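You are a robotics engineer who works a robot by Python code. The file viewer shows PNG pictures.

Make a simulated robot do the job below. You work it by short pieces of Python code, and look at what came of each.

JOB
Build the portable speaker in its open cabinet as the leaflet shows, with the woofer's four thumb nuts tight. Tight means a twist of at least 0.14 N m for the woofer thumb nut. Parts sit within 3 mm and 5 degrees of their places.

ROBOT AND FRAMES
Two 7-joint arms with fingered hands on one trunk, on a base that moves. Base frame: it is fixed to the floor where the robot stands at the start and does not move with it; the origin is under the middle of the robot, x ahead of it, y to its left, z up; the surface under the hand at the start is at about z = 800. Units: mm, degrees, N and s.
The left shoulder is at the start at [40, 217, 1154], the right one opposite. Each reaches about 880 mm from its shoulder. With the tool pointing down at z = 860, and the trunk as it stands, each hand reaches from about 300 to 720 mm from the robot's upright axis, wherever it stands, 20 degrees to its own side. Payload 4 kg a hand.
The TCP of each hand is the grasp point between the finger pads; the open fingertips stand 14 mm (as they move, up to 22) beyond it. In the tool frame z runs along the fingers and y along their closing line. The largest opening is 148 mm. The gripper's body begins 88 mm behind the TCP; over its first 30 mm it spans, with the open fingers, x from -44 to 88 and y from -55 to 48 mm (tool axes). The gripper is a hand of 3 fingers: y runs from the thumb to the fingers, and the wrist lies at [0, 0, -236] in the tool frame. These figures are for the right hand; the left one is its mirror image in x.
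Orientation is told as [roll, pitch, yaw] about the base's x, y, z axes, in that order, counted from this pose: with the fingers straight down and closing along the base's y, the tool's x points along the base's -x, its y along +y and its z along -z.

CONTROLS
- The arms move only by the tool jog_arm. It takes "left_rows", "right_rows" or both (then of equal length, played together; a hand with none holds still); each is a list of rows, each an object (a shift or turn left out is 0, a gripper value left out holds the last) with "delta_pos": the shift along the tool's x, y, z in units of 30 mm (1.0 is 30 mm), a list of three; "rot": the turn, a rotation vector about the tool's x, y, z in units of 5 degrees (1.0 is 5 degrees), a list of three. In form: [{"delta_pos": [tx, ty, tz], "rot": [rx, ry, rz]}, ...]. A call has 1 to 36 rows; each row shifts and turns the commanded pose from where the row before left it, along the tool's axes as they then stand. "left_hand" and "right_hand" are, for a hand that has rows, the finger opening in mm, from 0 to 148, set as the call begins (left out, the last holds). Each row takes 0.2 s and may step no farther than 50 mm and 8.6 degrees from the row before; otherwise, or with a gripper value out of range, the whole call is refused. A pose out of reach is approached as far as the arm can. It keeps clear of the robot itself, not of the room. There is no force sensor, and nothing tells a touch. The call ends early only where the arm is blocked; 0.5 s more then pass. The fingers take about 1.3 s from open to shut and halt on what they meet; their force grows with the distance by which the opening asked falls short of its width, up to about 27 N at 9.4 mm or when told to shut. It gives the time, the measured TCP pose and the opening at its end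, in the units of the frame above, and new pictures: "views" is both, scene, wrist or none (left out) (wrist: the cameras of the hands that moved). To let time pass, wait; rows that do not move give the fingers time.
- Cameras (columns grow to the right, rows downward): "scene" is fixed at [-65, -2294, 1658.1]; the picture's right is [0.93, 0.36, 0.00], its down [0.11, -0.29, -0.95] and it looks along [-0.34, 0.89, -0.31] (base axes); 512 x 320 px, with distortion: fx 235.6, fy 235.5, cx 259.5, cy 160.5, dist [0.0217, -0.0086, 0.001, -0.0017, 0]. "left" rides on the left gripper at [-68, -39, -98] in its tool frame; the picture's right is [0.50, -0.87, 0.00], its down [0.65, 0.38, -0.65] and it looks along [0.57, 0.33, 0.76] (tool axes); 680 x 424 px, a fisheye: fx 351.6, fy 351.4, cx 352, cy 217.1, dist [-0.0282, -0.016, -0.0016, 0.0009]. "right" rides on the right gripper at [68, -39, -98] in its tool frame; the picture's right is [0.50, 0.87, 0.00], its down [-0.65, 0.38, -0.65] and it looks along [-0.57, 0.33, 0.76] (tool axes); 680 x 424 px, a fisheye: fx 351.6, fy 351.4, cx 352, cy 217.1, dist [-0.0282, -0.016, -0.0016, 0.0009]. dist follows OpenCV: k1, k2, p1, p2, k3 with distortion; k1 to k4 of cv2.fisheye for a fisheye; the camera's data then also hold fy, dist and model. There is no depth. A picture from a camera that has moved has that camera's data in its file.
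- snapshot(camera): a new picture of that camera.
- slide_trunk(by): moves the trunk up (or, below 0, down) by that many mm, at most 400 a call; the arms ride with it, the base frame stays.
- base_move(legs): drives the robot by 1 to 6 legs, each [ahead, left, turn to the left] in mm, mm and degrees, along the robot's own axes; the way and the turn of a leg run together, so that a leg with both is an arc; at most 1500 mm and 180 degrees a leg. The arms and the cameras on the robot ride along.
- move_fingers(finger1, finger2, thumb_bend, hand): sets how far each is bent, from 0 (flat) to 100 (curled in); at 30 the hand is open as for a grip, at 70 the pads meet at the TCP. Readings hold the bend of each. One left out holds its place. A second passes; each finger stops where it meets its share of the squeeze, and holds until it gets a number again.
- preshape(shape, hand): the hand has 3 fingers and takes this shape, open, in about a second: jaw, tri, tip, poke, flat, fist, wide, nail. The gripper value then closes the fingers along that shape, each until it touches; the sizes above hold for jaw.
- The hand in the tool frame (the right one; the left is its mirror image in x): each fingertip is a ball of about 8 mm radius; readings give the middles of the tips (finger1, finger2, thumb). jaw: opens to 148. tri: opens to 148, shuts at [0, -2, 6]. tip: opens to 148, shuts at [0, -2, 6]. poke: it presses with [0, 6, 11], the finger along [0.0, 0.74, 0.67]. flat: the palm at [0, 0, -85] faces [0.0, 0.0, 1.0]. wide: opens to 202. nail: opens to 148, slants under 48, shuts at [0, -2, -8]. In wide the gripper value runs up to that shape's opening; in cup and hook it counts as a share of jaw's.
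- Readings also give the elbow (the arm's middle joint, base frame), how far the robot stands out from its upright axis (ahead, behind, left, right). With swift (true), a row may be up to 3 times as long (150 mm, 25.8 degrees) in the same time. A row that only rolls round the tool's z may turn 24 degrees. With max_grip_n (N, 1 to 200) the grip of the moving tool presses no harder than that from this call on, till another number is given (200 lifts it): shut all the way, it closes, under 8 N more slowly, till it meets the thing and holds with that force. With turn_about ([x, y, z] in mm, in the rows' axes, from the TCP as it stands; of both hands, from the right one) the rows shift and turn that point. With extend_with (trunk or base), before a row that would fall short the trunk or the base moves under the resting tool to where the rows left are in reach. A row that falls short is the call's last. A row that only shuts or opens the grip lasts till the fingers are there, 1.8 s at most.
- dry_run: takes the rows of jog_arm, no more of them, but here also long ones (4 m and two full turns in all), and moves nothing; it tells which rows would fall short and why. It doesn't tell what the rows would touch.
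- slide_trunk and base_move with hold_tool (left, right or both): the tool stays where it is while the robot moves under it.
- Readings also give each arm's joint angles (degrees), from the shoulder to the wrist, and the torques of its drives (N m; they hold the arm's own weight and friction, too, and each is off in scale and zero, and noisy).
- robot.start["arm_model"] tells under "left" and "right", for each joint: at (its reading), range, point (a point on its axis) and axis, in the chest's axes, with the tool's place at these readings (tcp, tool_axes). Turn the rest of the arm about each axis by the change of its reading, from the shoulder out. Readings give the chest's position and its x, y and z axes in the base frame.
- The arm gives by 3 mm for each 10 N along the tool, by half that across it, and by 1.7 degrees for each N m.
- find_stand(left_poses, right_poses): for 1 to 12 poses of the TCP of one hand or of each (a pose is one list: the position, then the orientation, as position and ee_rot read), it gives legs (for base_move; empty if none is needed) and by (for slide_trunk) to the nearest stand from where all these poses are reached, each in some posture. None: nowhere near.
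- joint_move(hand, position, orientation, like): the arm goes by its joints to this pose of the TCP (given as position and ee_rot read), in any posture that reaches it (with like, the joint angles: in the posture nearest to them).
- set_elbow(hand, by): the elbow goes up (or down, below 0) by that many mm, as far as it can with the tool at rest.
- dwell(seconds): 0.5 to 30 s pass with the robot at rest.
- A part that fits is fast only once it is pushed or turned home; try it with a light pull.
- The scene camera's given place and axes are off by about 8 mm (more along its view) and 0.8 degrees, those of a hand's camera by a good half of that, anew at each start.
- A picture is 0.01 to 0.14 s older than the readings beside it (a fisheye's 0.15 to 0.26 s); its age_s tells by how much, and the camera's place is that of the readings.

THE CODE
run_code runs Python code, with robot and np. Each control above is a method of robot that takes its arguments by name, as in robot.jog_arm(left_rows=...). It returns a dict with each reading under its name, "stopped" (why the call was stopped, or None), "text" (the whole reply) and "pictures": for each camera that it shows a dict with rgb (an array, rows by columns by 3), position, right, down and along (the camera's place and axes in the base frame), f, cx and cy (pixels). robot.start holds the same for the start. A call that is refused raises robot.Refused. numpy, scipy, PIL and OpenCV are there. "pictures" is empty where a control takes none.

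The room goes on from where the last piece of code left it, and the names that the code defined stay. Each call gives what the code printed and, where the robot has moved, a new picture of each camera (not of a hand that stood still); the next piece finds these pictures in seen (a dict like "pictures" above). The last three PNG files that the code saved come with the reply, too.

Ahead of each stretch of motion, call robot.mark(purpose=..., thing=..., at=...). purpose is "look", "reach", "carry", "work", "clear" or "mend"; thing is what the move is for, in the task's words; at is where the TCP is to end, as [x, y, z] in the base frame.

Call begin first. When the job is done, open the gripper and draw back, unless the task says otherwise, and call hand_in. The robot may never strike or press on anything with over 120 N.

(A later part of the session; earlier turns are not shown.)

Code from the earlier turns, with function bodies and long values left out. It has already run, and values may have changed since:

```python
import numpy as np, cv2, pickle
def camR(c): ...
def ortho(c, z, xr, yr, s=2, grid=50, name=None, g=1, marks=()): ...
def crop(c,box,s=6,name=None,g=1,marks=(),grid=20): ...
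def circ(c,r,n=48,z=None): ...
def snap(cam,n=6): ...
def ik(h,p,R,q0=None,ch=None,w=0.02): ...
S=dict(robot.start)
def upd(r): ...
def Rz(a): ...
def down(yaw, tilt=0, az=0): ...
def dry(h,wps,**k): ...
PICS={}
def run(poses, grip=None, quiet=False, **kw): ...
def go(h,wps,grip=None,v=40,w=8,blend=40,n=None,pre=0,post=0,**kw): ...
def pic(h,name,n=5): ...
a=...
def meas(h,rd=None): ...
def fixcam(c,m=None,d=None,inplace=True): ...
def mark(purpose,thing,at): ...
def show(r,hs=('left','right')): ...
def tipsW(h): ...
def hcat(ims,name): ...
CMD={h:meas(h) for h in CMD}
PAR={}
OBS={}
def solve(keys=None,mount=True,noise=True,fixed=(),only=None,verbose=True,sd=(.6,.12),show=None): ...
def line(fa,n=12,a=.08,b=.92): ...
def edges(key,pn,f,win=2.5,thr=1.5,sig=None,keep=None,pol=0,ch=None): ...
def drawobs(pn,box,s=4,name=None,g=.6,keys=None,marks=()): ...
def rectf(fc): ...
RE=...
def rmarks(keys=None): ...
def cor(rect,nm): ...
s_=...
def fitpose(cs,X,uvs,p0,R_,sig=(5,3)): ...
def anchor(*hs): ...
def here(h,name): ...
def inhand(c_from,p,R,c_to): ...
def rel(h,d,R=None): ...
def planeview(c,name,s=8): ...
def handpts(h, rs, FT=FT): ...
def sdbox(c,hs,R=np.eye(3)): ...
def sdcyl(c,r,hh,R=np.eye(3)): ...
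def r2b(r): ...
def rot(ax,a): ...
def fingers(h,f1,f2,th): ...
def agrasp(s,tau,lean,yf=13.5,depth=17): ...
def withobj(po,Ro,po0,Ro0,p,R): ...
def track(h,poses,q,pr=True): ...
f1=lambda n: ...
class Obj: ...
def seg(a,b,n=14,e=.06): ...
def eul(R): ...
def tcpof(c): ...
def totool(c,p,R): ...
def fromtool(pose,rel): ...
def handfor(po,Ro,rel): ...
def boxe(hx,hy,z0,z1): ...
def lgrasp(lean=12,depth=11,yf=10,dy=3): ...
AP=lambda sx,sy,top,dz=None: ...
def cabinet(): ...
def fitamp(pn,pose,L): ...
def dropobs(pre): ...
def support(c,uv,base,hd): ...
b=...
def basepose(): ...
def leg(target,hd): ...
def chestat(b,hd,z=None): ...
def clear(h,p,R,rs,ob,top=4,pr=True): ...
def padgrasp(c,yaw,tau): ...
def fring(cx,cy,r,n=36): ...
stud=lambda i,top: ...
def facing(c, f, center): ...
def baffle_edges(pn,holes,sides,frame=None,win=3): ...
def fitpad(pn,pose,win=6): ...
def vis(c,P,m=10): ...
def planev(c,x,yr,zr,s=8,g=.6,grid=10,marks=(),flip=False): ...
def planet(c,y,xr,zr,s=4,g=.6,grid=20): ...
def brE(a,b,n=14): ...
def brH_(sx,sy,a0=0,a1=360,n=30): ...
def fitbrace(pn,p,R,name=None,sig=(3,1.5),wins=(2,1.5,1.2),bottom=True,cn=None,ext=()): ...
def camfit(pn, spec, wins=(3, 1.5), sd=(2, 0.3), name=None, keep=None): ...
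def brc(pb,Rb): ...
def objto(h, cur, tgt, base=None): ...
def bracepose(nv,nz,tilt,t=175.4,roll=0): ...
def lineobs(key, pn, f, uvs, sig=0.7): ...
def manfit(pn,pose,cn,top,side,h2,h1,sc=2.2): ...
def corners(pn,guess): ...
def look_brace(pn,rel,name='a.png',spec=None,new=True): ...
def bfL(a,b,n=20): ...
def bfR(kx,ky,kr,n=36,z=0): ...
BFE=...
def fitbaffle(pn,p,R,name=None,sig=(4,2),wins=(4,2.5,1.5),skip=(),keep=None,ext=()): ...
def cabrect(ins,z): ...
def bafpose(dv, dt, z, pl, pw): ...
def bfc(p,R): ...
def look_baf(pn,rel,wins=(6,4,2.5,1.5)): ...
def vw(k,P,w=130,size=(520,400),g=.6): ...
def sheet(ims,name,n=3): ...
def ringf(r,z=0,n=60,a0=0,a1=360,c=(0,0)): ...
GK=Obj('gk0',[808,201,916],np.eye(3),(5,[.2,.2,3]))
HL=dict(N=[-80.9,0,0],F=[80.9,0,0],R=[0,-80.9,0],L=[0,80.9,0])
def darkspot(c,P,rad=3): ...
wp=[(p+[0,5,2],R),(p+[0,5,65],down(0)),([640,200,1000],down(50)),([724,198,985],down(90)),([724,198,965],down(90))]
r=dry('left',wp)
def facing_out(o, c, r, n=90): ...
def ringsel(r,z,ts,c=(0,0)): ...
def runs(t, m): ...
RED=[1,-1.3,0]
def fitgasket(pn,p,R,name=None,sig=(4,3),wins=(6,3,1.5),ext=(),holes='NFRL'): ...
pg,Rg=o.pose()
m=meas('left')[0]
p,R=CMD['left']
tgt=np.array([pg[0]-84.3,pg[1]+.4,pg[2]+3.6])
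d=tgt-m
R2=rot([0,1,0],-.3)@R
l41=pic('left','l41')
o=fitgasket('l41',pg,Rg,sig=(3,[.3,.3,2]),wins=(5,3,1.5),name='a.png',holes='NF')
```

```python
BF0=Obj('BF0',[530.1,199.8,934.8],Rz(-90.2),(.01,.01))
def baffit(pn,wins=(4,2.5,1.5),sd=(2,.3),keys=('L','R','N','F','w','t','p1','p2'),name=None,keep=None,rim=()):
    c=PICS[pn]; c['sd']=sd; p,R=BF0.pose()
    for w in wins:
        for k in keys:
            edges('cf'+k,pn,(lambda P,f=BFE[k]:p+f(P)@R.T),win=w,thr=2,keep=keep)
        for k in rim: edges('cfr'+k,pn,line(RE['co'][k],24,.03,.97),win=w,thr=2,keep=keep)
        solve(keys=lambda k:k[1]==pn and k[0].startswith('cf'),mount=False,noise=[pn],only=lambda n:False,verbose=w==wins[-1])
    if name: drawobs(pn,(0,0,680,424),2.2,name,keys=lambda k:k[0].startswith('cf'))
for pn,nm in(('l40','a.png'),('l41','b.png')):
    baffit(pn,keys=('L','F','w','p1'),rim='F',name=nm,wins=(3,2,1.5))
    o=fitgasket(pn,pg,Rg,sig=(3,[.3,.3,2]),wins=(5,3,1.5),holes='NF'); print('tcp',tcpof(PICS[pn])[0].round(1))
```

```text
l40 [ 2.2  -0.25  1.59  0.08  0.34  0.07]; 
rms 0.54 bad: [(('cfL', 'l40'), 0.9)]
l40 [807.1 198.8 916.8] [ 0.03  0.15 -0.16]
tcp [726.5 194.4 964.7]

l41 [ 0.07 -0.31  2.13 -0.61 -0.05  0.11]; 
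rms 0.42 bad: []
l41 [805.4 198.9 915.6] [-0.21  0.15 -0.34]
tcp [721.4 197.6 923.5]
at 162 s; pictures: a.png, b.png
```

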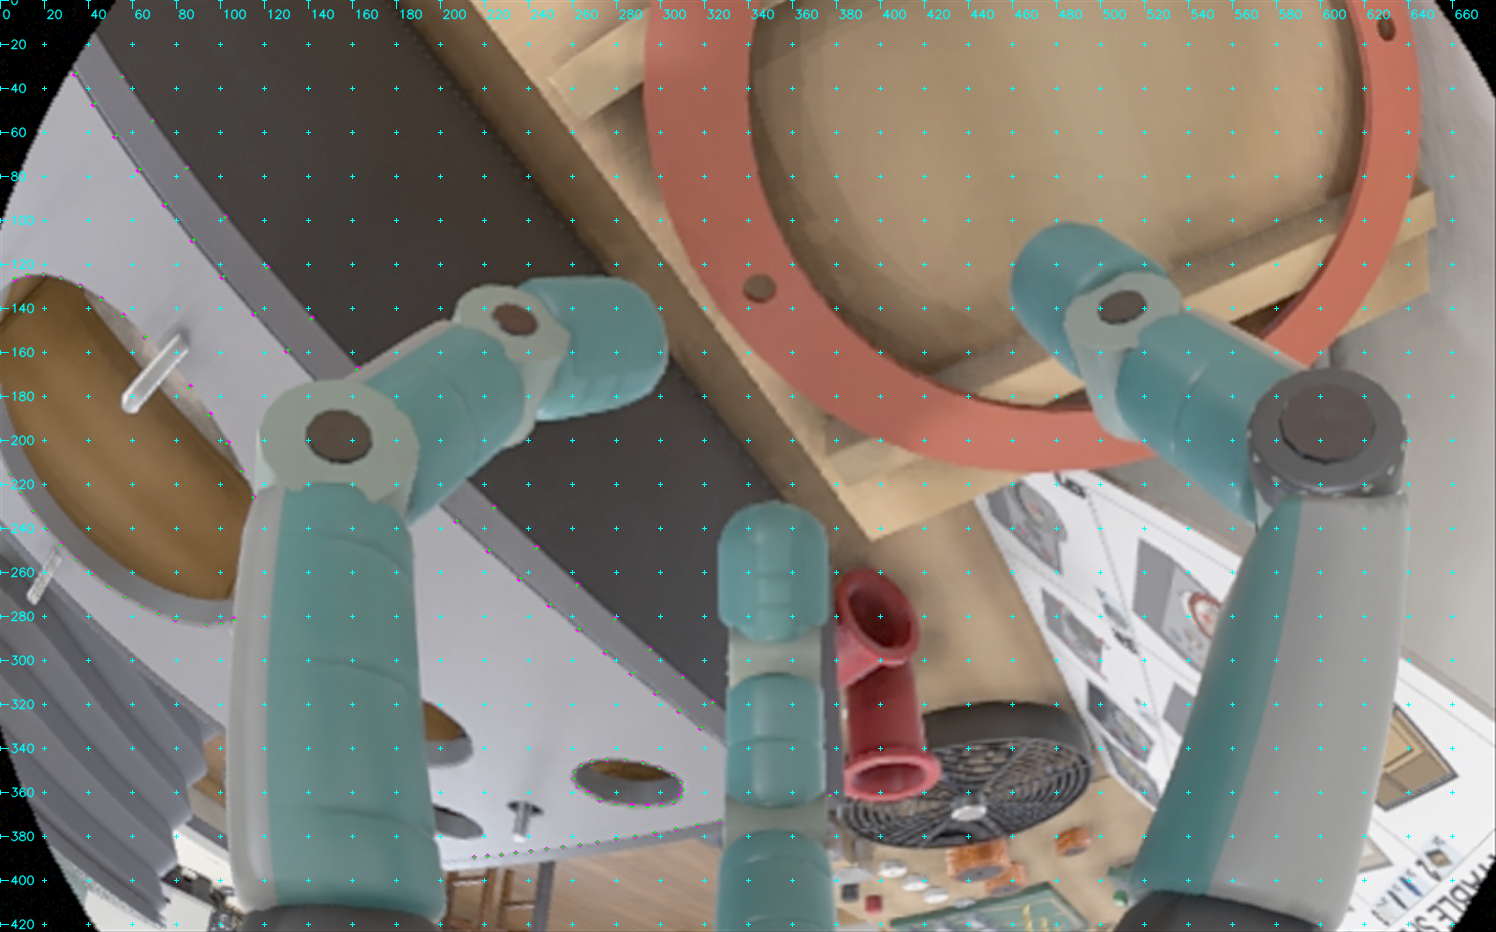

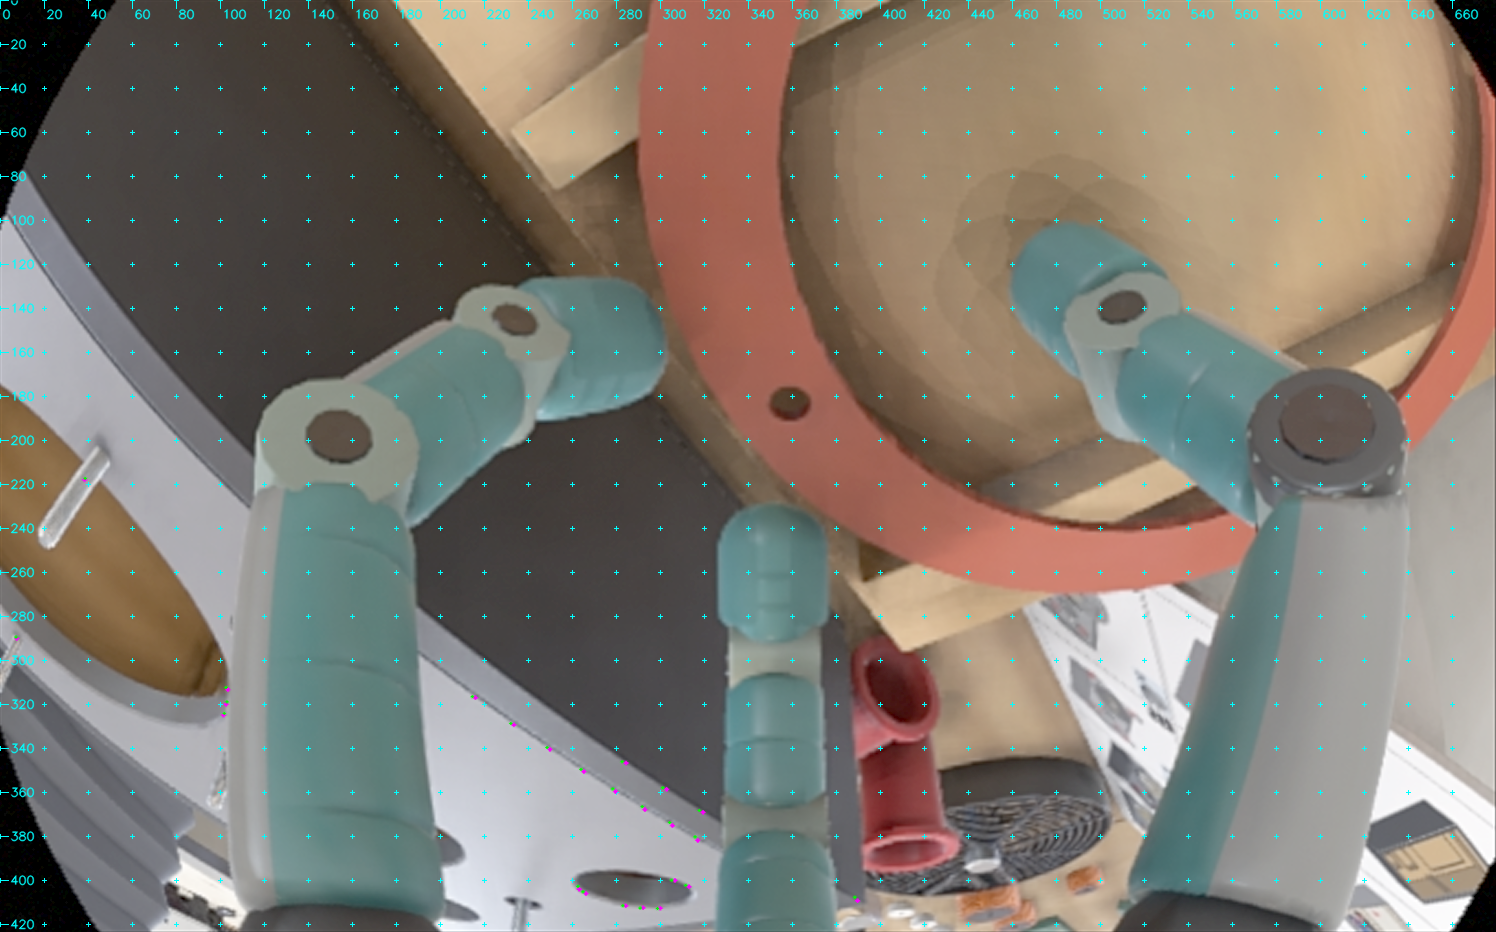

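```python
for pn,nm in(('l40','a.png'),('l41','b.png')):
    PICS[pn]['d']=np.zeros(6); fixcam(PICS[pn])
    for k in [k for k in OBS if k[1]==pn and k[0].startswith('cf')]: del OBS[k]
    if pn=='l41': crop(l41,(0,0,680,424),2.2,'a.png',g=.6,grid=0,marks=[BF0.pose()[0]+f(PAR)@BF0.pose()[1].T for f in BFE.values()]+[line(f,20,0,1)(PAR) for f in RE['co'].values()])
    baffit(pn,keys=('L','F','w','p1'),rim='F',name='b.png' if pn=='l41' else None,wins=(6,4,3,2,1.5))
    o=fitgasket(pn,pg,Rg,sig=(3,[.3,.3,2]),wins=(5,3,1.5),holes='NF'); print('tcp',tcpof(PICS[pn])[0].round(1))
```

```text
l40 [ 2.2  -0.25  1.59  0.08  0.34  0.07]; 
rms 0.54 bad: [(('cfL', 'l40'), 0.9)]
l40 [807.1 198.8 916.8] [ 0.03  0.15 -0.16]
tcp [726.5 194.4 964.7]

l41 [1.94 0.02 3.76 0.07 0.4  0.11]; 
rms 0.55 bad: []
l41 [807.  199.  916.2] [ 0.19  0.38 -0.24]
tcp [723.2 197.9 925.2]
at 162 s; pictures: a.png, b.png
```

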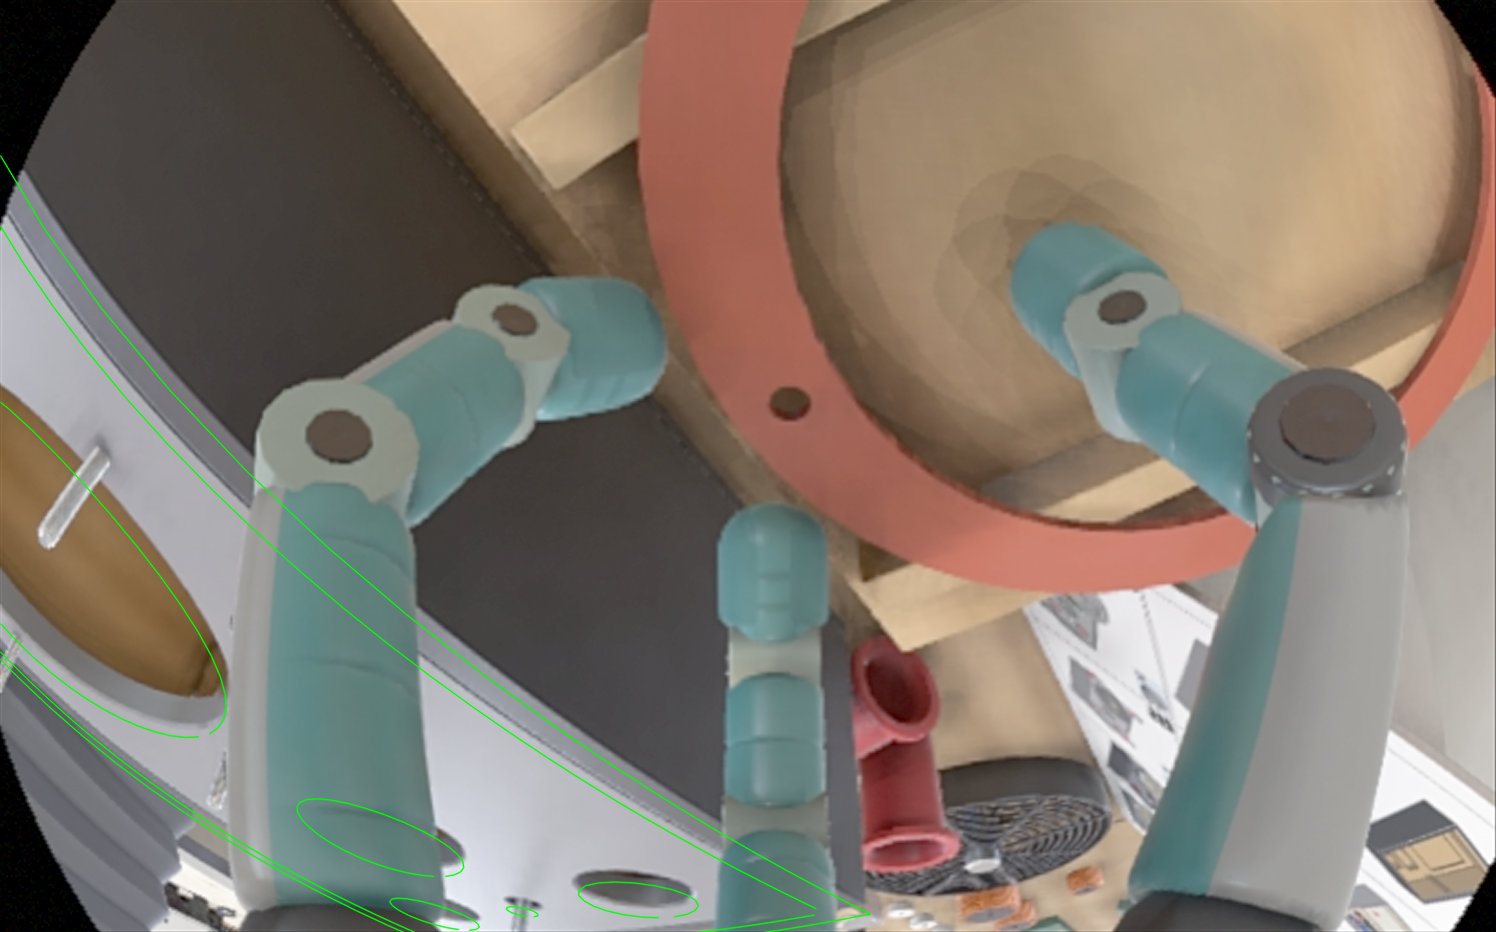

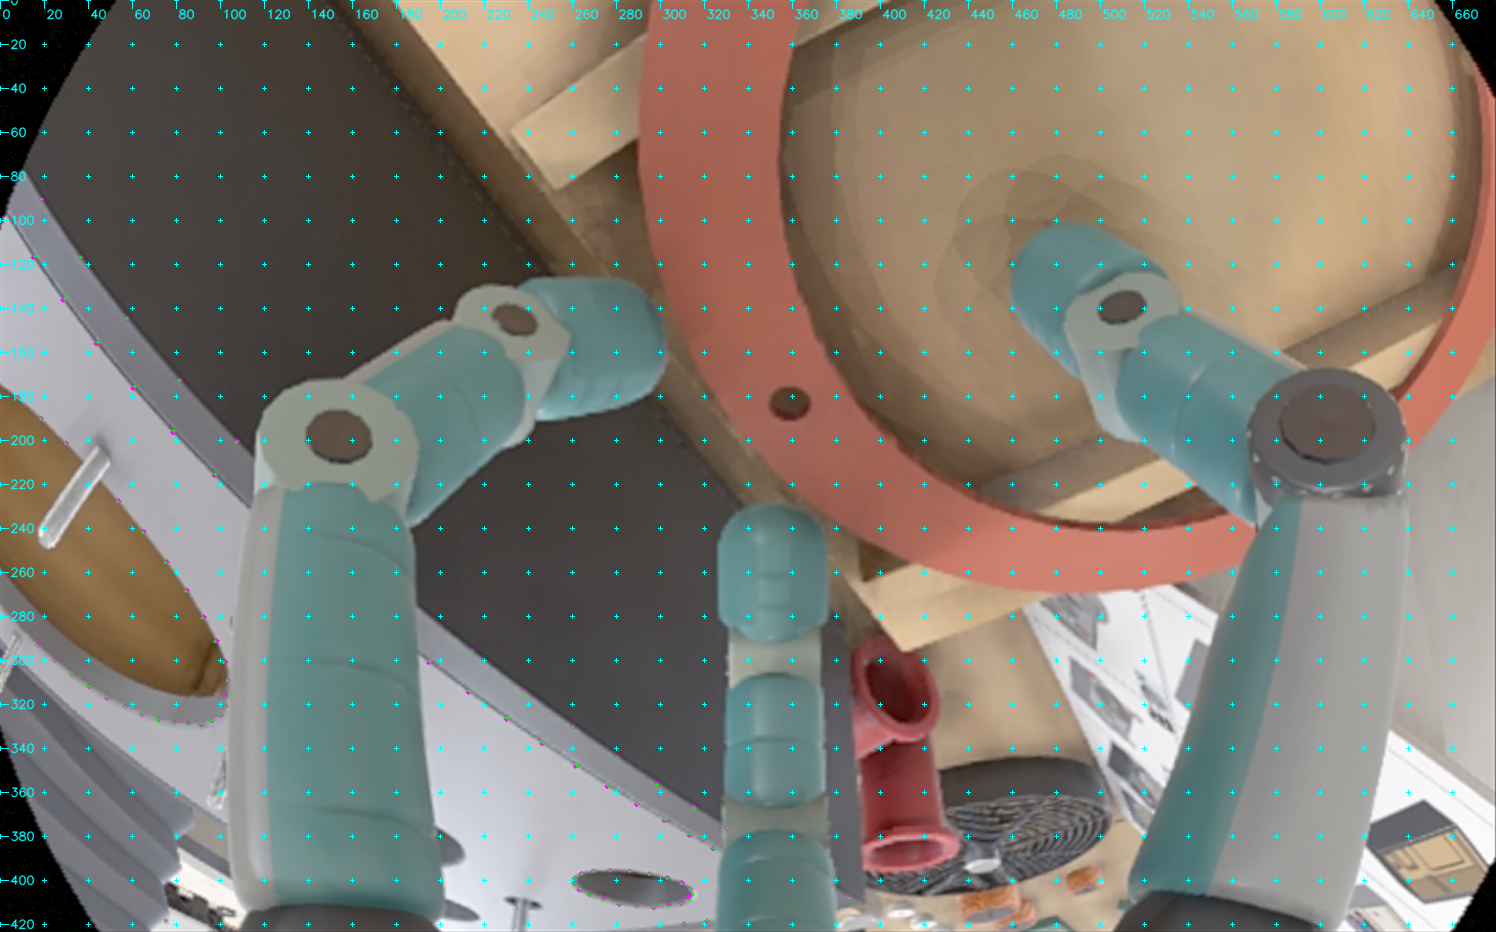

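```python
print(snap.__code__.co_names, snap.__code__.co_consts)
r=robot.snapshot(camera='left'); print(r['clock'],r['left_position'],S['left_position'],{k:v for k,v in r['pictures']['left'].items() if k in('age_s','position')}, l41.get('age_s'), l41['raw']['position'])
a=r['pictures']['left']['rgb'].astype(float); b=l41['rgb'].astype(float)
sh=cv2.phaseCorrelate(a[150:280,300:560,0].copy(),b[150:280,300:560,0].copy()); print(sh, np.abs(a-b).mean())
s_=seen['left']['rgb'].astype(float) if 'left' in seen else None
print(None if s_ is None else (np.abs(s_-b).mean(), seen['left'].get('age_s')))
```

```text
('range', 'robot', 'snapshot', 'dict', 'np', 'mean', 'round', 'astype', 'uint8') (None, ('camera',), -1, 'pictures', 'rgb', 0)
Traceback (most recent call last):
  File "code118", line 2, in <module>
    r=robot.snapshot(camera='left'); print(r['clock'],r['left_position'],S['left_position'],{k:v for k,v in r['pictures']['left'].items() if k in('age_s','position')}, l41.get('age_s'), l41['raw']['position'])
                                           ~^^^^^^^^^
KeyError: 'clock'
at 162 s; pictures: none, as the robot has not moved
```

```python
print(r.keys()); print(r['text'][:200])
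c=r['pictures']['left']; print({k:v for k,v in c.items() if k!='rgb'}); print(l41.get('age_s'), l41['raw']['position'])
a=c['rgb'].astype(float); b=l41['rgb'].astype(float)
print(cv2.phaseCorrelate(a[150:280,300:560,0].copy(),b[150:280,300:560,0].copy()), np.abs(a-b).mean())
if 'left' in seen: print(np.abs(seen['left']['rgb']-b).mean(), seen['left'].get('age_s'))
```

```text
dict_keys(['stopped', 'text', 'taken', 'pictures'])
taken
{'position': array([ 705. ,  389. , 1017.9]), 'right': array([ 0.9347, -0.3555,  0.0036]), 'down': array([-0.2717, -0.7076,  0.6523]), 'along': array([-0.2293, -0.6107, -0.7579]), 'f': 351.6, 'cx': 352.0, 'cy': 217.1, 'fy': 351.4, 'dist': array([-0.0282, -0.016 , -0.0016,  0.0009]), 'model': 'fisheye', 'age_s': 0.228}
0.228 [ 705.   389.  1017.9]
((-0.0038462978273514636, 0.5061356545287765), 1.0024827606805085) 4.625075147983722
1.4819182389937107 0.228
at 162 s; pictures: none, as the robot has not moved
```

```python
p,R=CMD['left']
run({'left':[(p+[1.2,1.2,-1.5],R)]*3})
l42=pic('left','l42')
baffit('l42',keys=('L','F','w','p1'),rim='F',wins=(6,4,3,2,1.5))
o=fitgasket('l42',pg,Rg,sig=(3,[.3,.3,2]),wins=(5,3,1.5),name='a.png',holes='NF')
tp,tR=tcpof(l42); print(tp.round(1)); print((tp+np.array(S['left_fingertips'])@tR.T-o.pose()[0]).round(1))
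```

```text
left [722.3 197.8 919.1] [-0.2 -0.  89.6] err [ 0.4 -6.1 -0.7] [ 0.   0.1 -0.4] w 54.2 bend [59.0, 59.0, 47.0] tips [[-24.2, 13.9, 5.9], [23.7, 14.4, 5.7], [0.8, -51.9, 5.5]] 
  q [83.8, 43.2, -78.6, 80.8, -135.9, 118.4, 34.7] tq [18.25, 2.56, 7.36, 1.27, -0.21, -0.08, 0.13]
clock 162.6 chest [  90.7  311.  1153.1]

l42 [0.82 1.22 0.57 0.03 0.24 0.15]; 
rms 0.55 bad: [(('cfL', 'l42'), 0.8)]
l42 [807.8 199.9 917.1] [ 0.28  0.36 -0.26]
[723.1 199.  919.7]
[[-98.5  23.4  -3.3]
 [-99.2 -24.5  -3.1]
 [-32.8  -1.9  -2.9]]
at 163 s; pictures: scene, a.png
```

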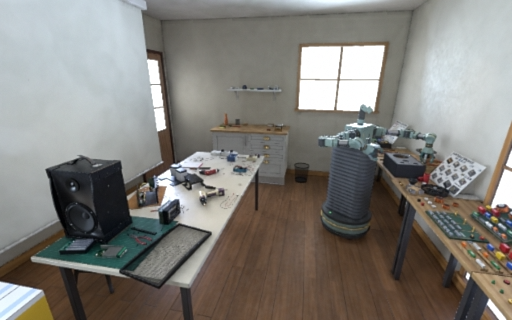

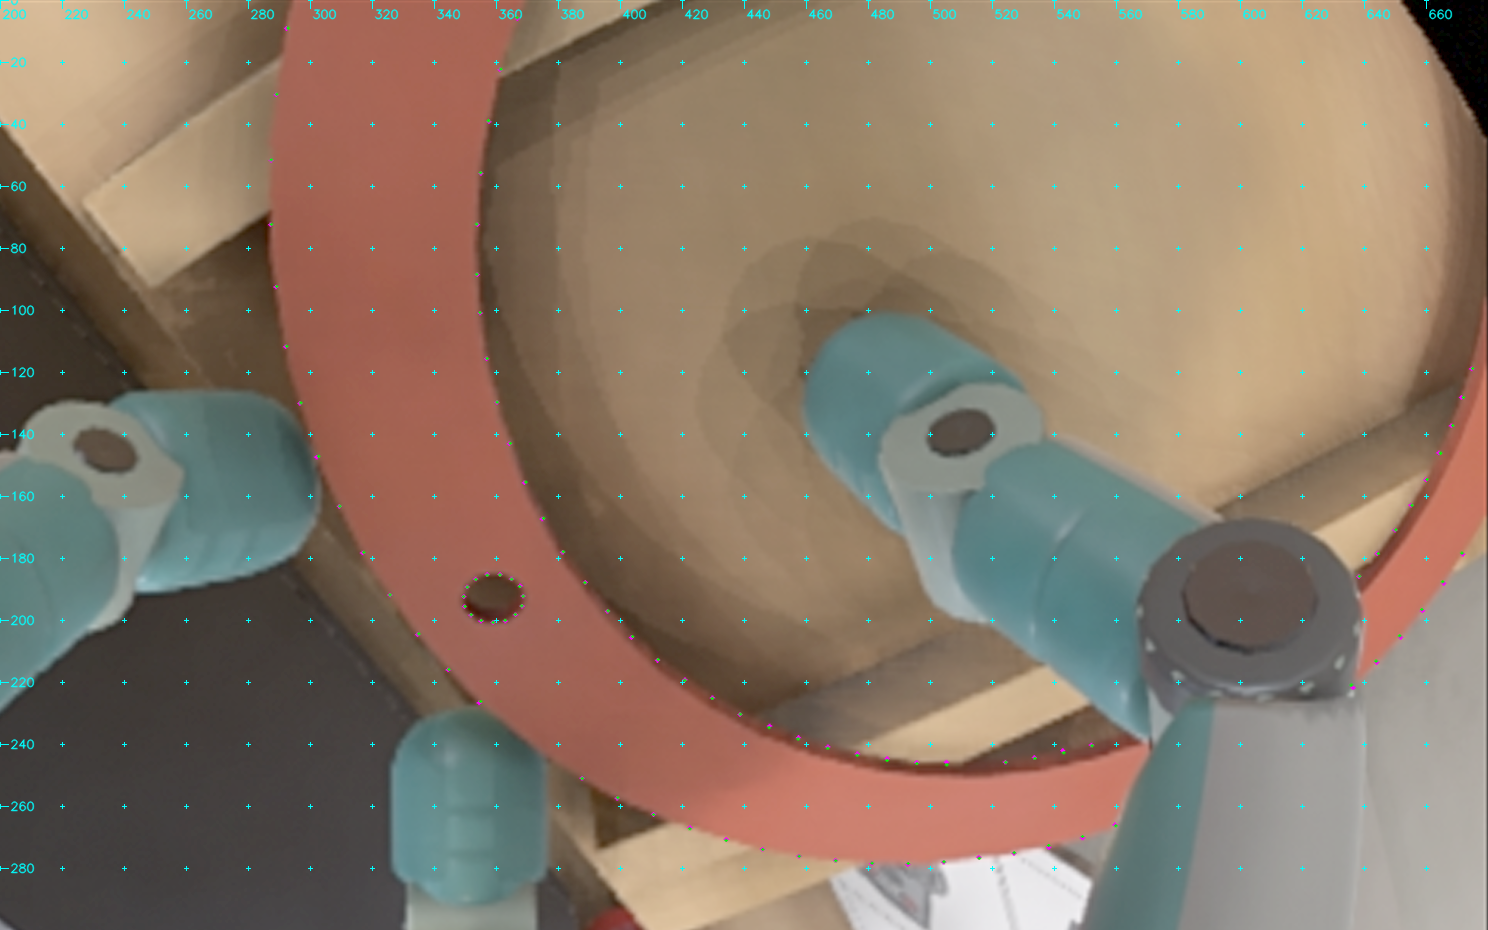

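```python
pg,Rg=o.pose()
r=upd(robot.move_fingers(thumb_bend=68,hand='left')); show(r,('left',))
l43=pic('left','l43'); l43['d']=l42['d'].copy(); fixcam(l43)
o=fitgasket('l43',pg+[-4,0,0],Rg,sig=(3,2),wins=(8,5,3,1.5),name='a.png',holes='NF')
relG=totool(l43,*o.pose()); tp,tR=tcpof(l43); print((tp+np.array(S['left_fingertips'])@tR.T-o.pose()[0]).round(1))
```

```text
left [722.4 197.9 919. ] [-0.2 -0.  89.6] err [ 0.5 -6.1 -0.8] [ 0.   0.1 -0.4] w 20.2 bend [59.0, 59.0, 69.0] tips [[-25.0, 15.0, 6.0], [24.3, 14.7, 6.1], [0.3, -8.7, 5.2]] 
  q [83.8, 43.2, -78.6, 80.8, -135.9, 118.4, 34.7] tq [18.71, 1.59, 7.58, 1.12, -0.16, -0.06, 0.19]
clock 164.1 chest [  90.6  311.  1153.1]
l43 [801.7 198.8 918.4] [ 0.14  1.16 -0.88]
[[-93.4  25.4  -4.8]
 [-93.3 -23.9  -5. ]
 [-69.8  -0.   -4.1]]
at 164 s; pictures: scene, left, a.png
```

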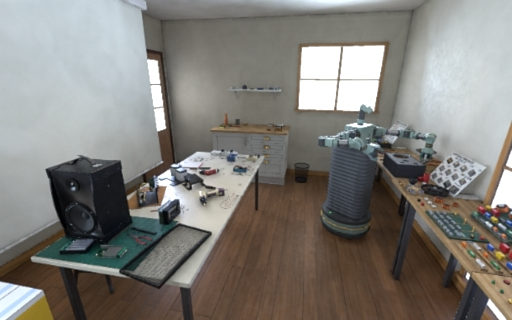

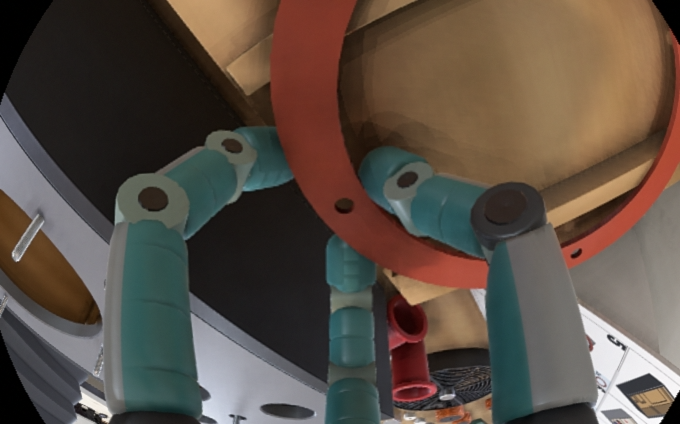

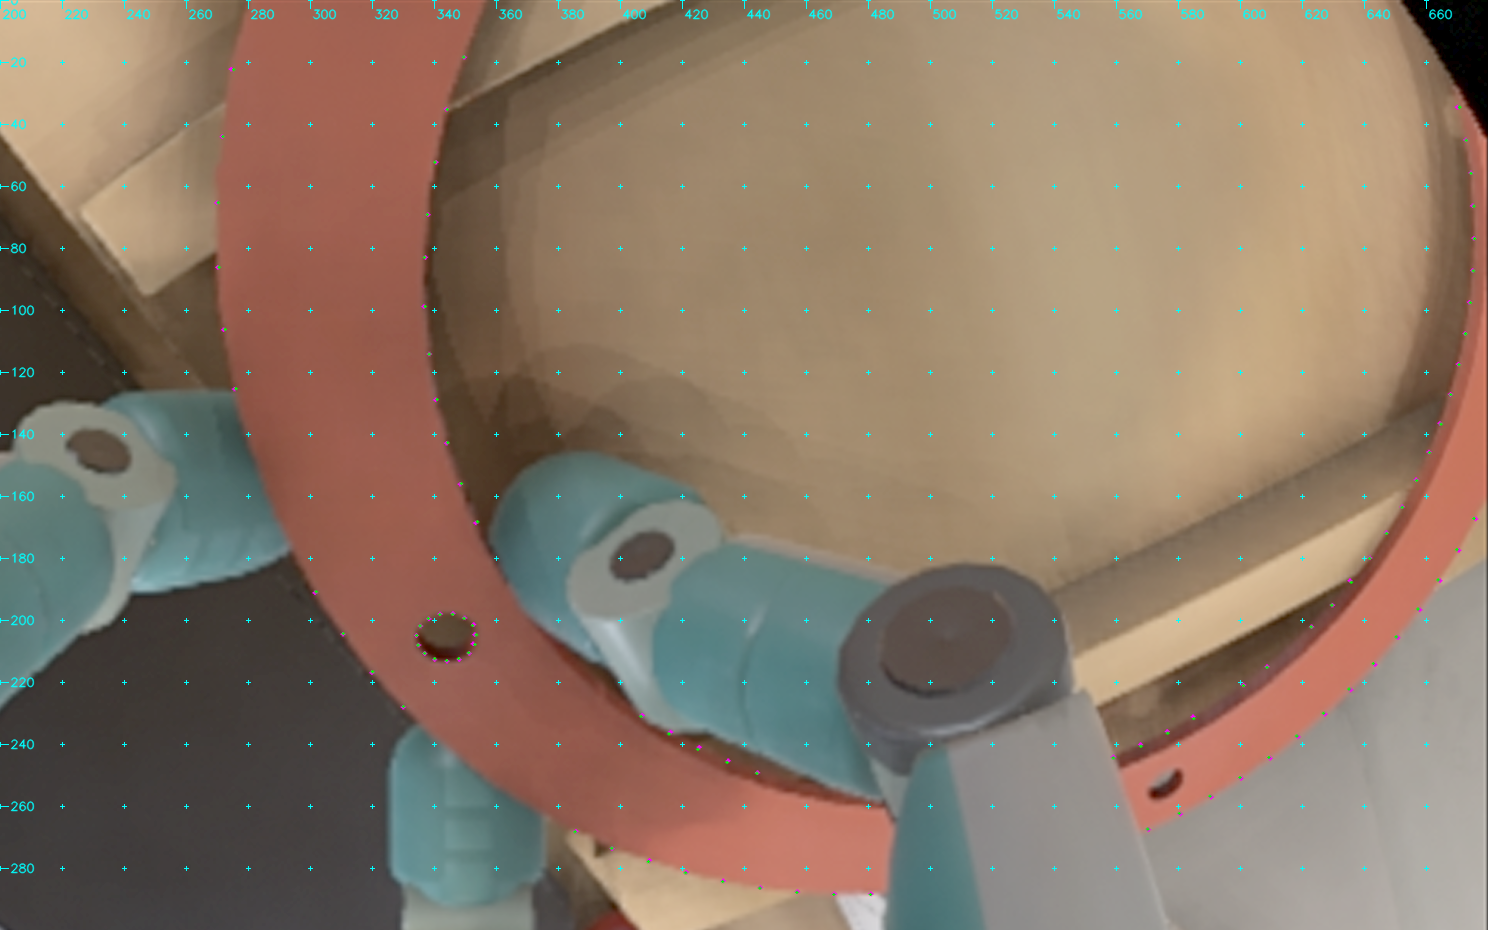

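```python
mark('carry','gasket',[530,356,945])
p,R=CMD['left']
go('left',[(p+[0,0,15],R)],n=3,post=2)
l44=pic('left','l44')
o=fitgasket('l44',*fromtool(tcpof(l44),relG),sig=(4,4),wins=(12,8,5,3,1.5,1.5),name='a.png',holes='NR')
relG2=totool(l44,*o.pose()); print(((tipsW('left')-o.pose()[0])@o.pose()[1]).round(1))
```

```text
left [723.1 200.2 932.9] [-0.2 -0.  89.6] err [ 1.2 -3.7 -1.9] [ 0.   0.1 -0.4] w 20.1 bend [59.0, 59.0, 68.0] tips [[-23.7, 14.2, 5.4], [24.2, 15.1, 5.4], [0.4, -10.7, 5.9]] 
  q [85.7, 43.2, -79.1, 80.8, -135.6, 120.0, 34.0] tq [19.36, 2.17, 6.85, 1.13, -0.12, 0.05, 0.13]
clock 165.2 chest [  90.6  311.  1153.1]
l44 [800.1 199.  935.2] [0.3  0.5  2.51]
[[-89.8  28.9  -8.7]
 [-93.1 -18.9  -8.5]
 [-66.1   3.6  -8.8]]
at 165 s; pictures: scene, left, a.png
```

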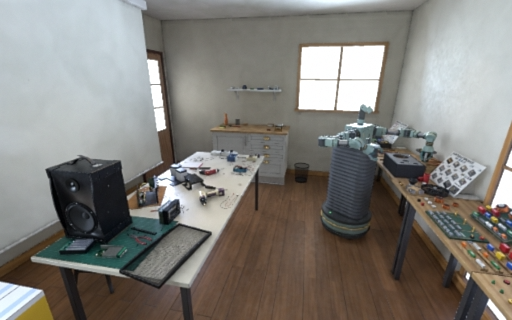

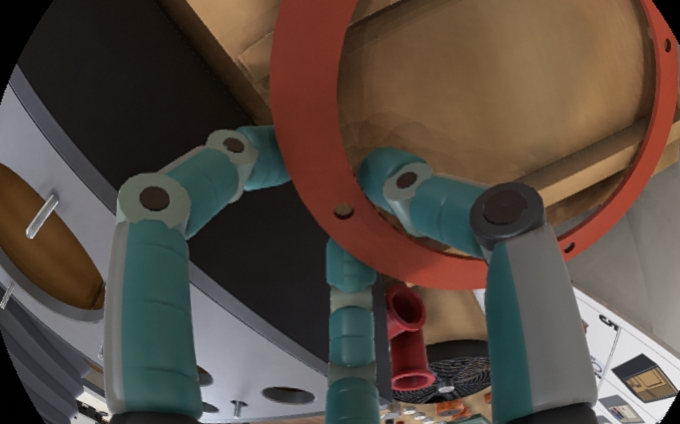

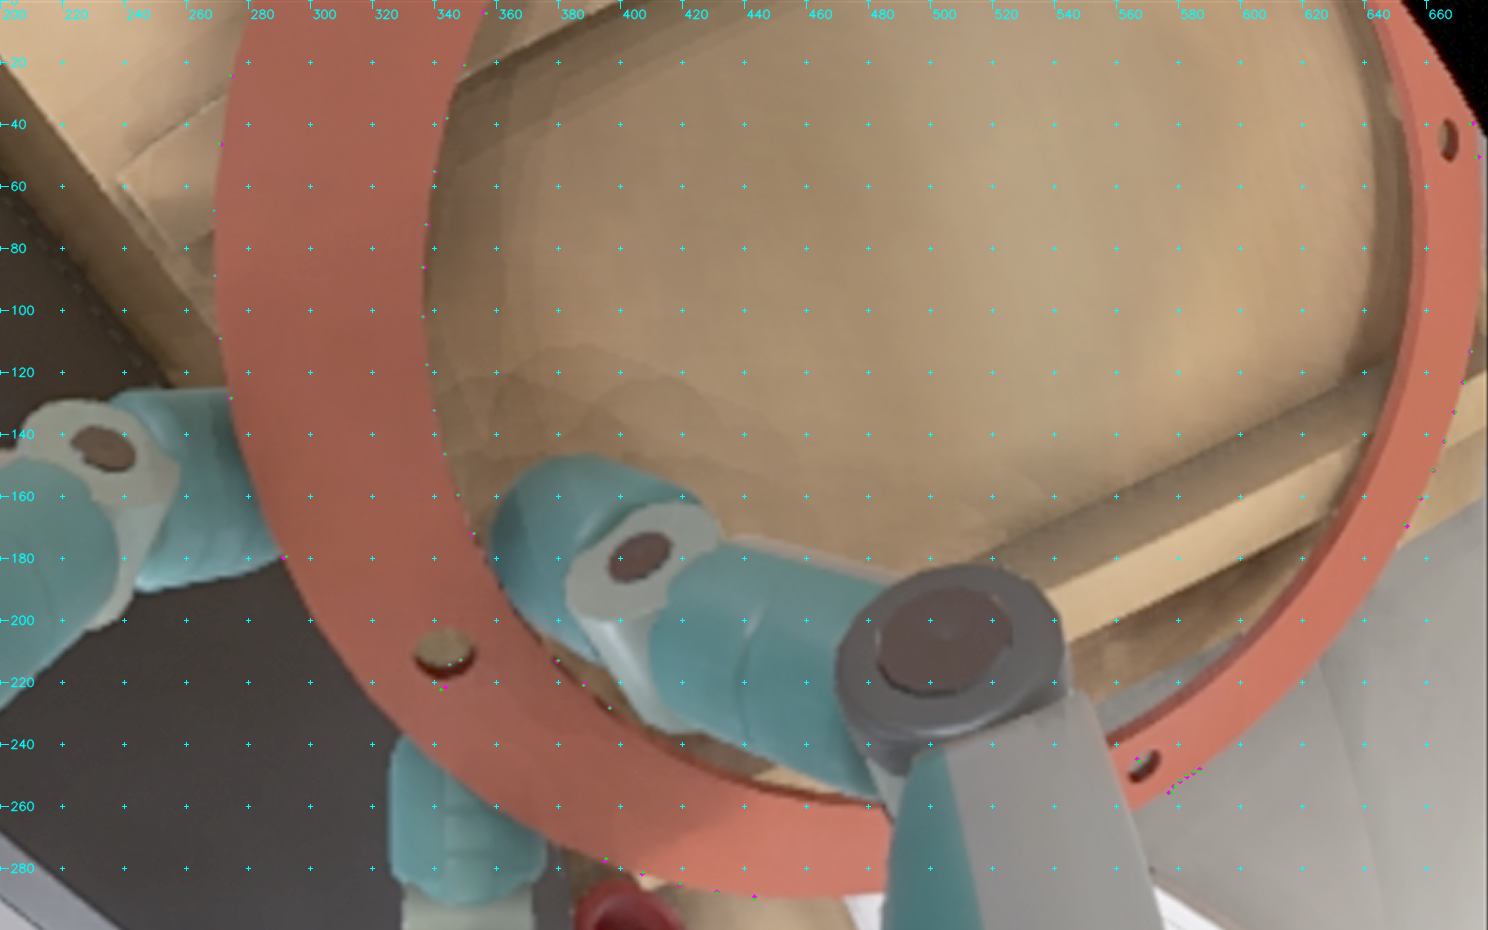

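```python
def gkinit(pn,p,R,hp):
    o=Obj('gk'+pn,p,R,(10,10)); o.pts(pn,[([HL[h]],uv) for h,uv in hp.items()],.5); return o.fit()
p1,R1=gkinit('l44',*fromtool(tcpof(l44),relG),dict(N=(343,211),R=(569,247),F=(667.5,45)))
print(p1,eul(R1))
o=fitgasket('l44',p1,R1,sig=(4,4),wins=(4,3,1.5,1.5),name='a.png',holes='NRF')
relG2=totool(l44,*o.pose()); print(((tipsW('left')-o.pose()[0])@o.pose()[1]).round(1))
print({h:(o.pose()[0]+o.pose()[1]@HL[h]).round(1) for h in HL})
```

```text
[799.04285176 198.87787227 927.07681884] [-0.16  5.49 -0.43]
l44 [800.1 199.4 927.9] [-0.03  6.77 -1.24]
[[-90.8  22.6 -11.2]
 [-91.  -25.3 -11.3]
 [-65.7  -1.1  -8.7]]
{'N': array([719.8, 201.2, 937.5]), 'F': array([880.4, 197.7, 918.4]), 'R': array([798.4, 118.5, 928. ]), 'L': array([801.9, 280.3, 927.9])}
at 165 s; pictures: a.png
```

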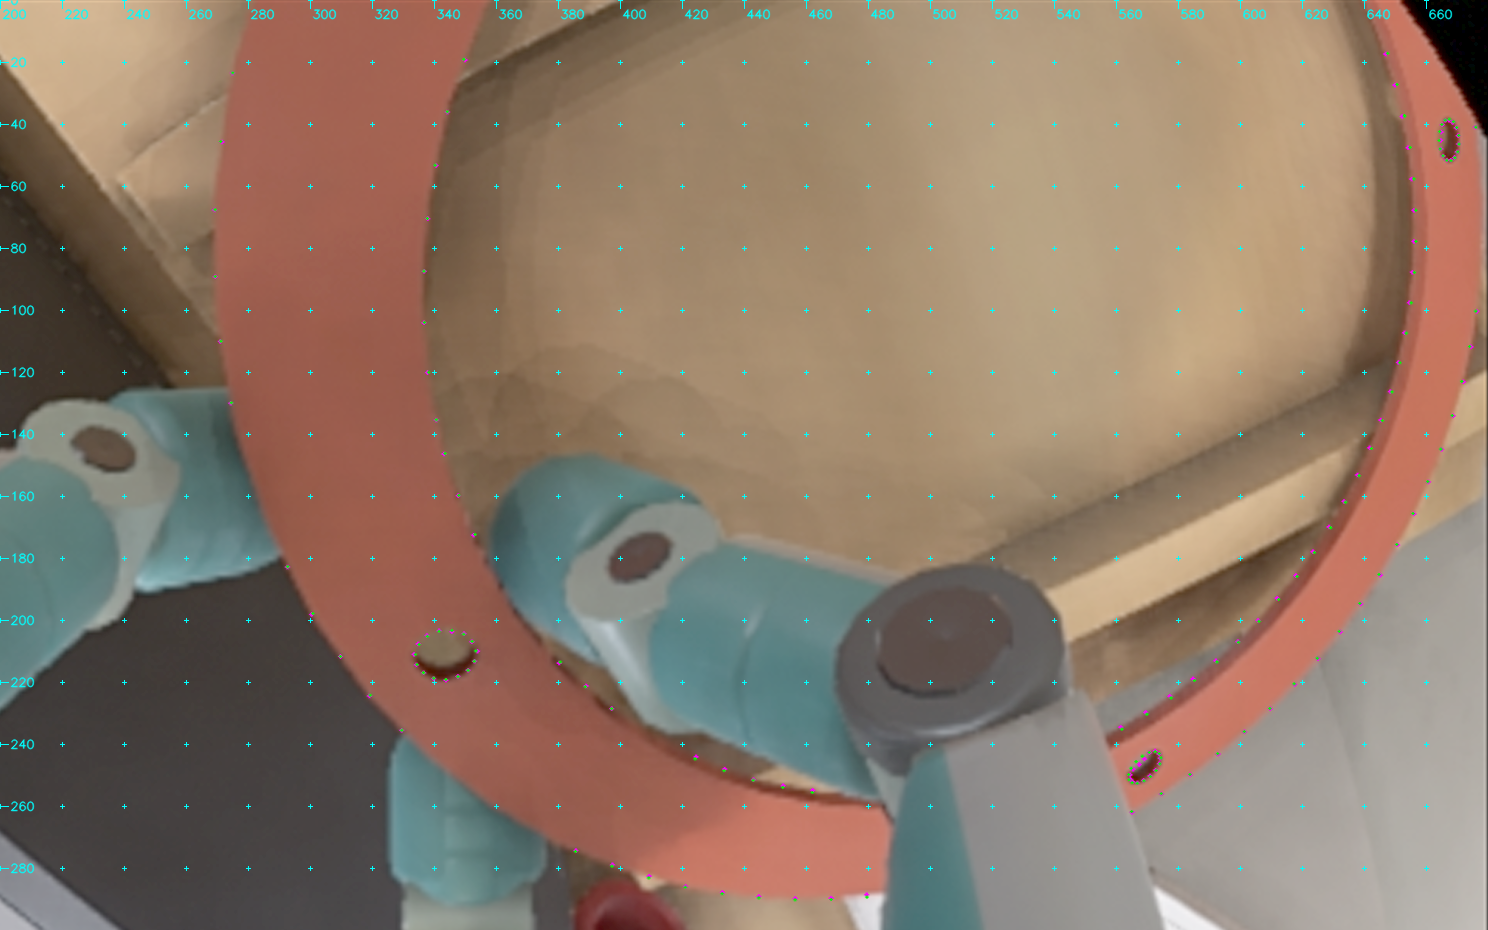

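```python
mark('mend','gasket',[727,214,919])
p,R=CMD['left']
go('left',[(p+[3,13,-8],R),(p+[4,14,-15],R)],n=4,blend=3)
r=upd(robot.move_fingers(thumb_bend=56,hand='left')); show(r,('left',))
p,R=CMD['left']
obs_=dict(wall=sdbox([940,200,1100],[20,500,400]),woof=sdcyl([807,400,968],96,8),leaf=sdbox([796,-120,931],[148,208,2],rot([0,1,0],-60)),stL=sdbox([805,254,907],[95,6.5,6.5]),stR=sdbox([805,144,907],[95,6.5,6.5]))
clear('left',[805,213,920],down(72),(61,61,61),obs_,top=6); print(ik('left',[805,213,920],down(72)),ik('left',[805,213,960],down(72)))
l45=pic('left','l45')
o=fitgasket('l45',[804,213,916.5],Rz(-1),sig=(4,[1,1,3]),wins=(12,8,5,3,1.5,1.5),name='a.png',holes='N')
```

```text
left [727.2 212.2 918.8] [-0.2 -0.  89.6] err [ 1.3 -5.8 -1. ] [ 0.   0.1 -0.4] w 20.1 bend [59.0, 59.0, 68.0] tips [[-23.7, 14.2, 5.4], [24.2, 15.1, 5.4], [0.4, -10.7, 5.9]] 
  q [83.7, 45.0, -78.7, 81.5, -135.4, 118.0, 33.9] tq [17.54, 2.84, 7.69, 1.05, -0.22, -0.12, 0.22]
clock 166.4 chest [  90.8  311.1 1153.1]
left [727.3 212.3 918.7] [-0.2 -0.  89.6] err [ 1.4 -5.7 -1.1] [ 0.   0.1 -0.4] w 38.7 bend [59.0, 59.0, 56.0] tips [[-23.7, 14.2, 5.4], [24.2, 15.1, 5.4], [-0.2, -34.9, 5.3]] 
  q [83.7, 45.0, -78.7, 81.5, -135.5, 117.9, 33.9] tq [18.39, 1.71, 7.65, 1.3, -0.13, -0.07, 0.25]
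clock 167.4 chest [  90.7  311.1 1153.1]
[(4.2, 'stL', 'f10'), (13.5, 'stR', 'f20'), (14.6, 'woof', 'f11'), (37.6, 'wall', 'cam'), (78.7, 'leaf', 'f20')]
(array([  87.5,   36.6,  -83.5,   52. , -131.9,  113.4,   -1.9]), 0.0) (array([  92.2,   36.3,  -85.4,   51.3, -131.9,  117.8,   -4.5]), 0.0)
l45 [805.5 206.1 919.3] [ 0.48  1.48 -0.1 ]
at 167 s; pictures: scene, left, a.png
```

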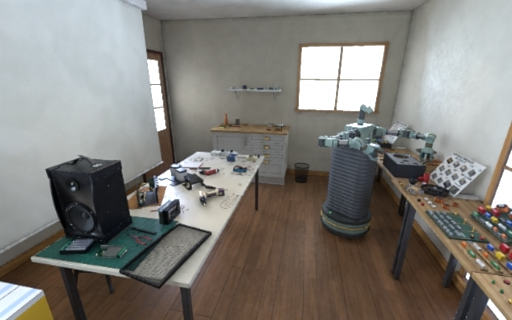

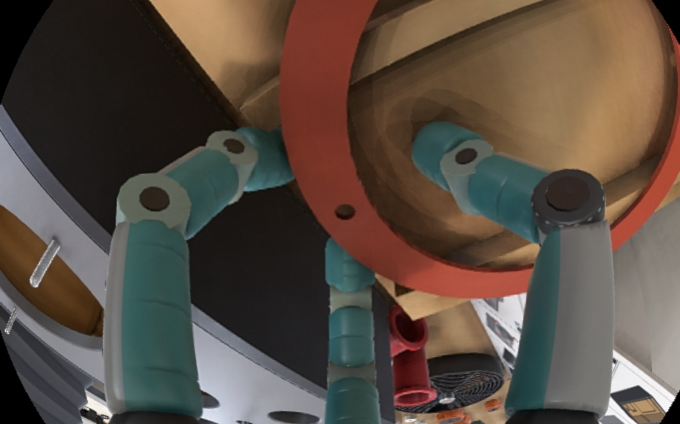

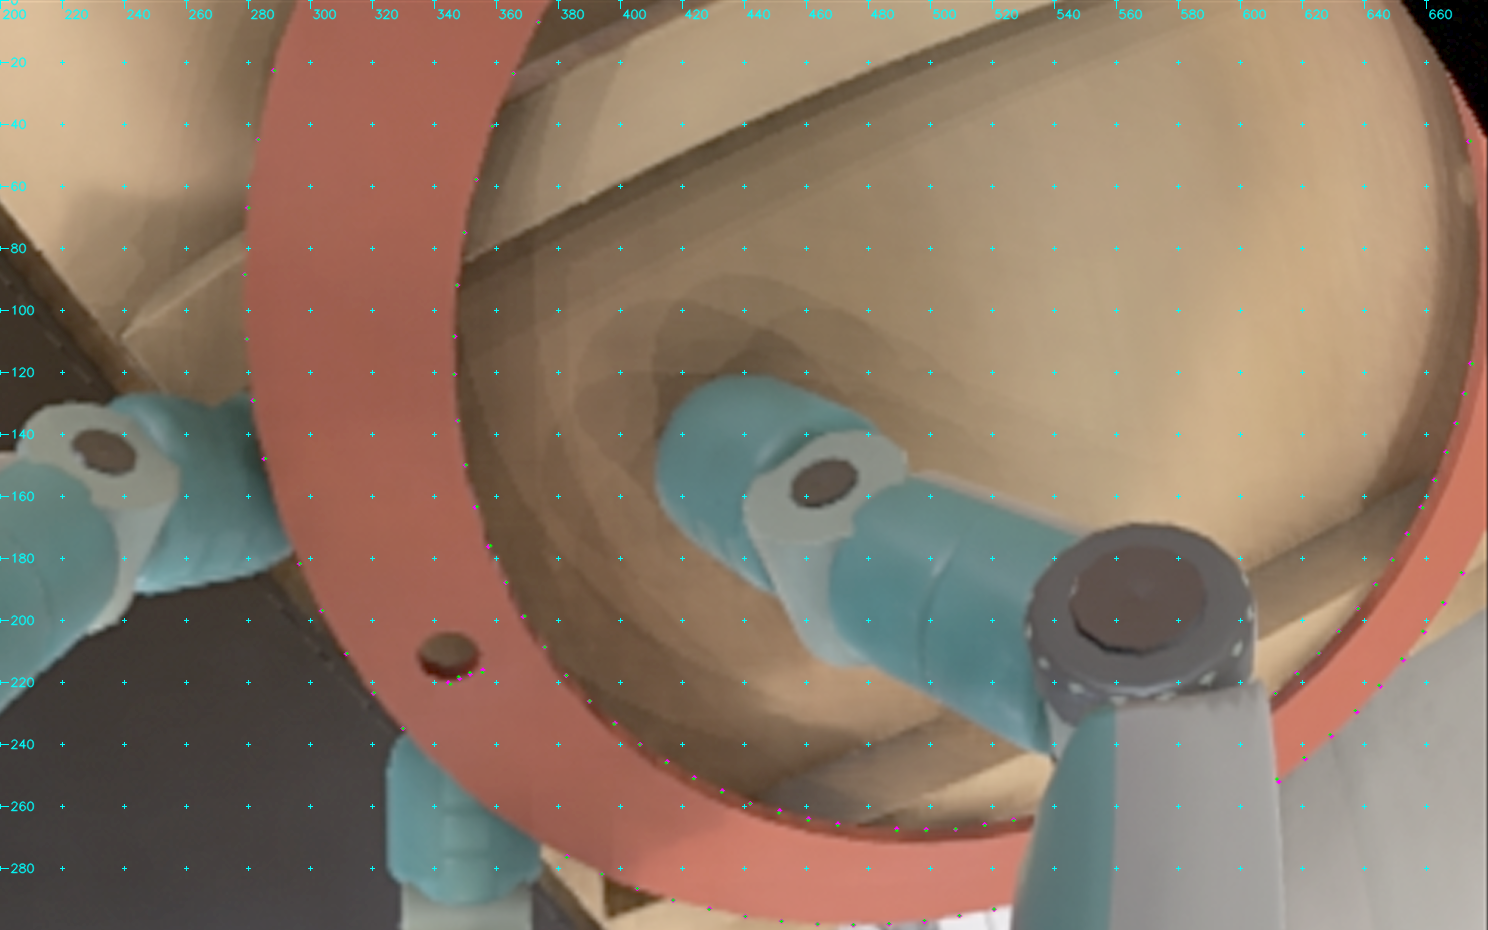

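```python
anchor('left'); p,R=CMD['left']
go('left',[(p+[-8,0,0],R),(p+[-8,0,28],R)],n=4,blend=3,quiet=True)
mark('reach','gasket',[805,215,920])
go('left',[([770,208,958],down(72)),([805,208,955],down(60))],grip=100,v=25,post=2)
l46=pic('left','l46')
o=fitgasket('l46',[805.5,206,916.5],Rz(-4),sig=(4,[.3,.3,3]),wins=(12,8,5,3,1.5,1.5),holes='')
crop(l46,(0,0,680,424),2.2,'a.png',g=.6,grid=20,marks=[o.pose()[0]+o.pose()[1]@HL[h] for h in HL]);
hcat([ortho(PICS[k],913.5,(700,900),(110,310),3.6,10,g=.6) for k in('l42','l46')],'b.png')
```

```text
left [805.  208.3 954.1] [ 0.3  0.2 60.1] err [ 0.   0.3 -0.9] [-0.   0.4  0.1] w 97.7 bend [43.0, 43.0, 44.0] tips [[-50.0, 28.7, 5.7], [50.0, 28.6, 5.9], [-0.1, -58.6, 5.8]] 
  q [93.2, 36.8, -88.2, 53.0, -128.5, 115.7, -14.0] tq [20.79, 0.66, 6.03, 0.98, -0.24, -0.12, 0.16]
clock 170.4 chest [  90.9  310.7 1153.1]
l46 [805.9 206.4 916.5] [ 0.06 -0.12 -4.  ]
at 170 s; pictures: scene, left, a.png, b.png
```

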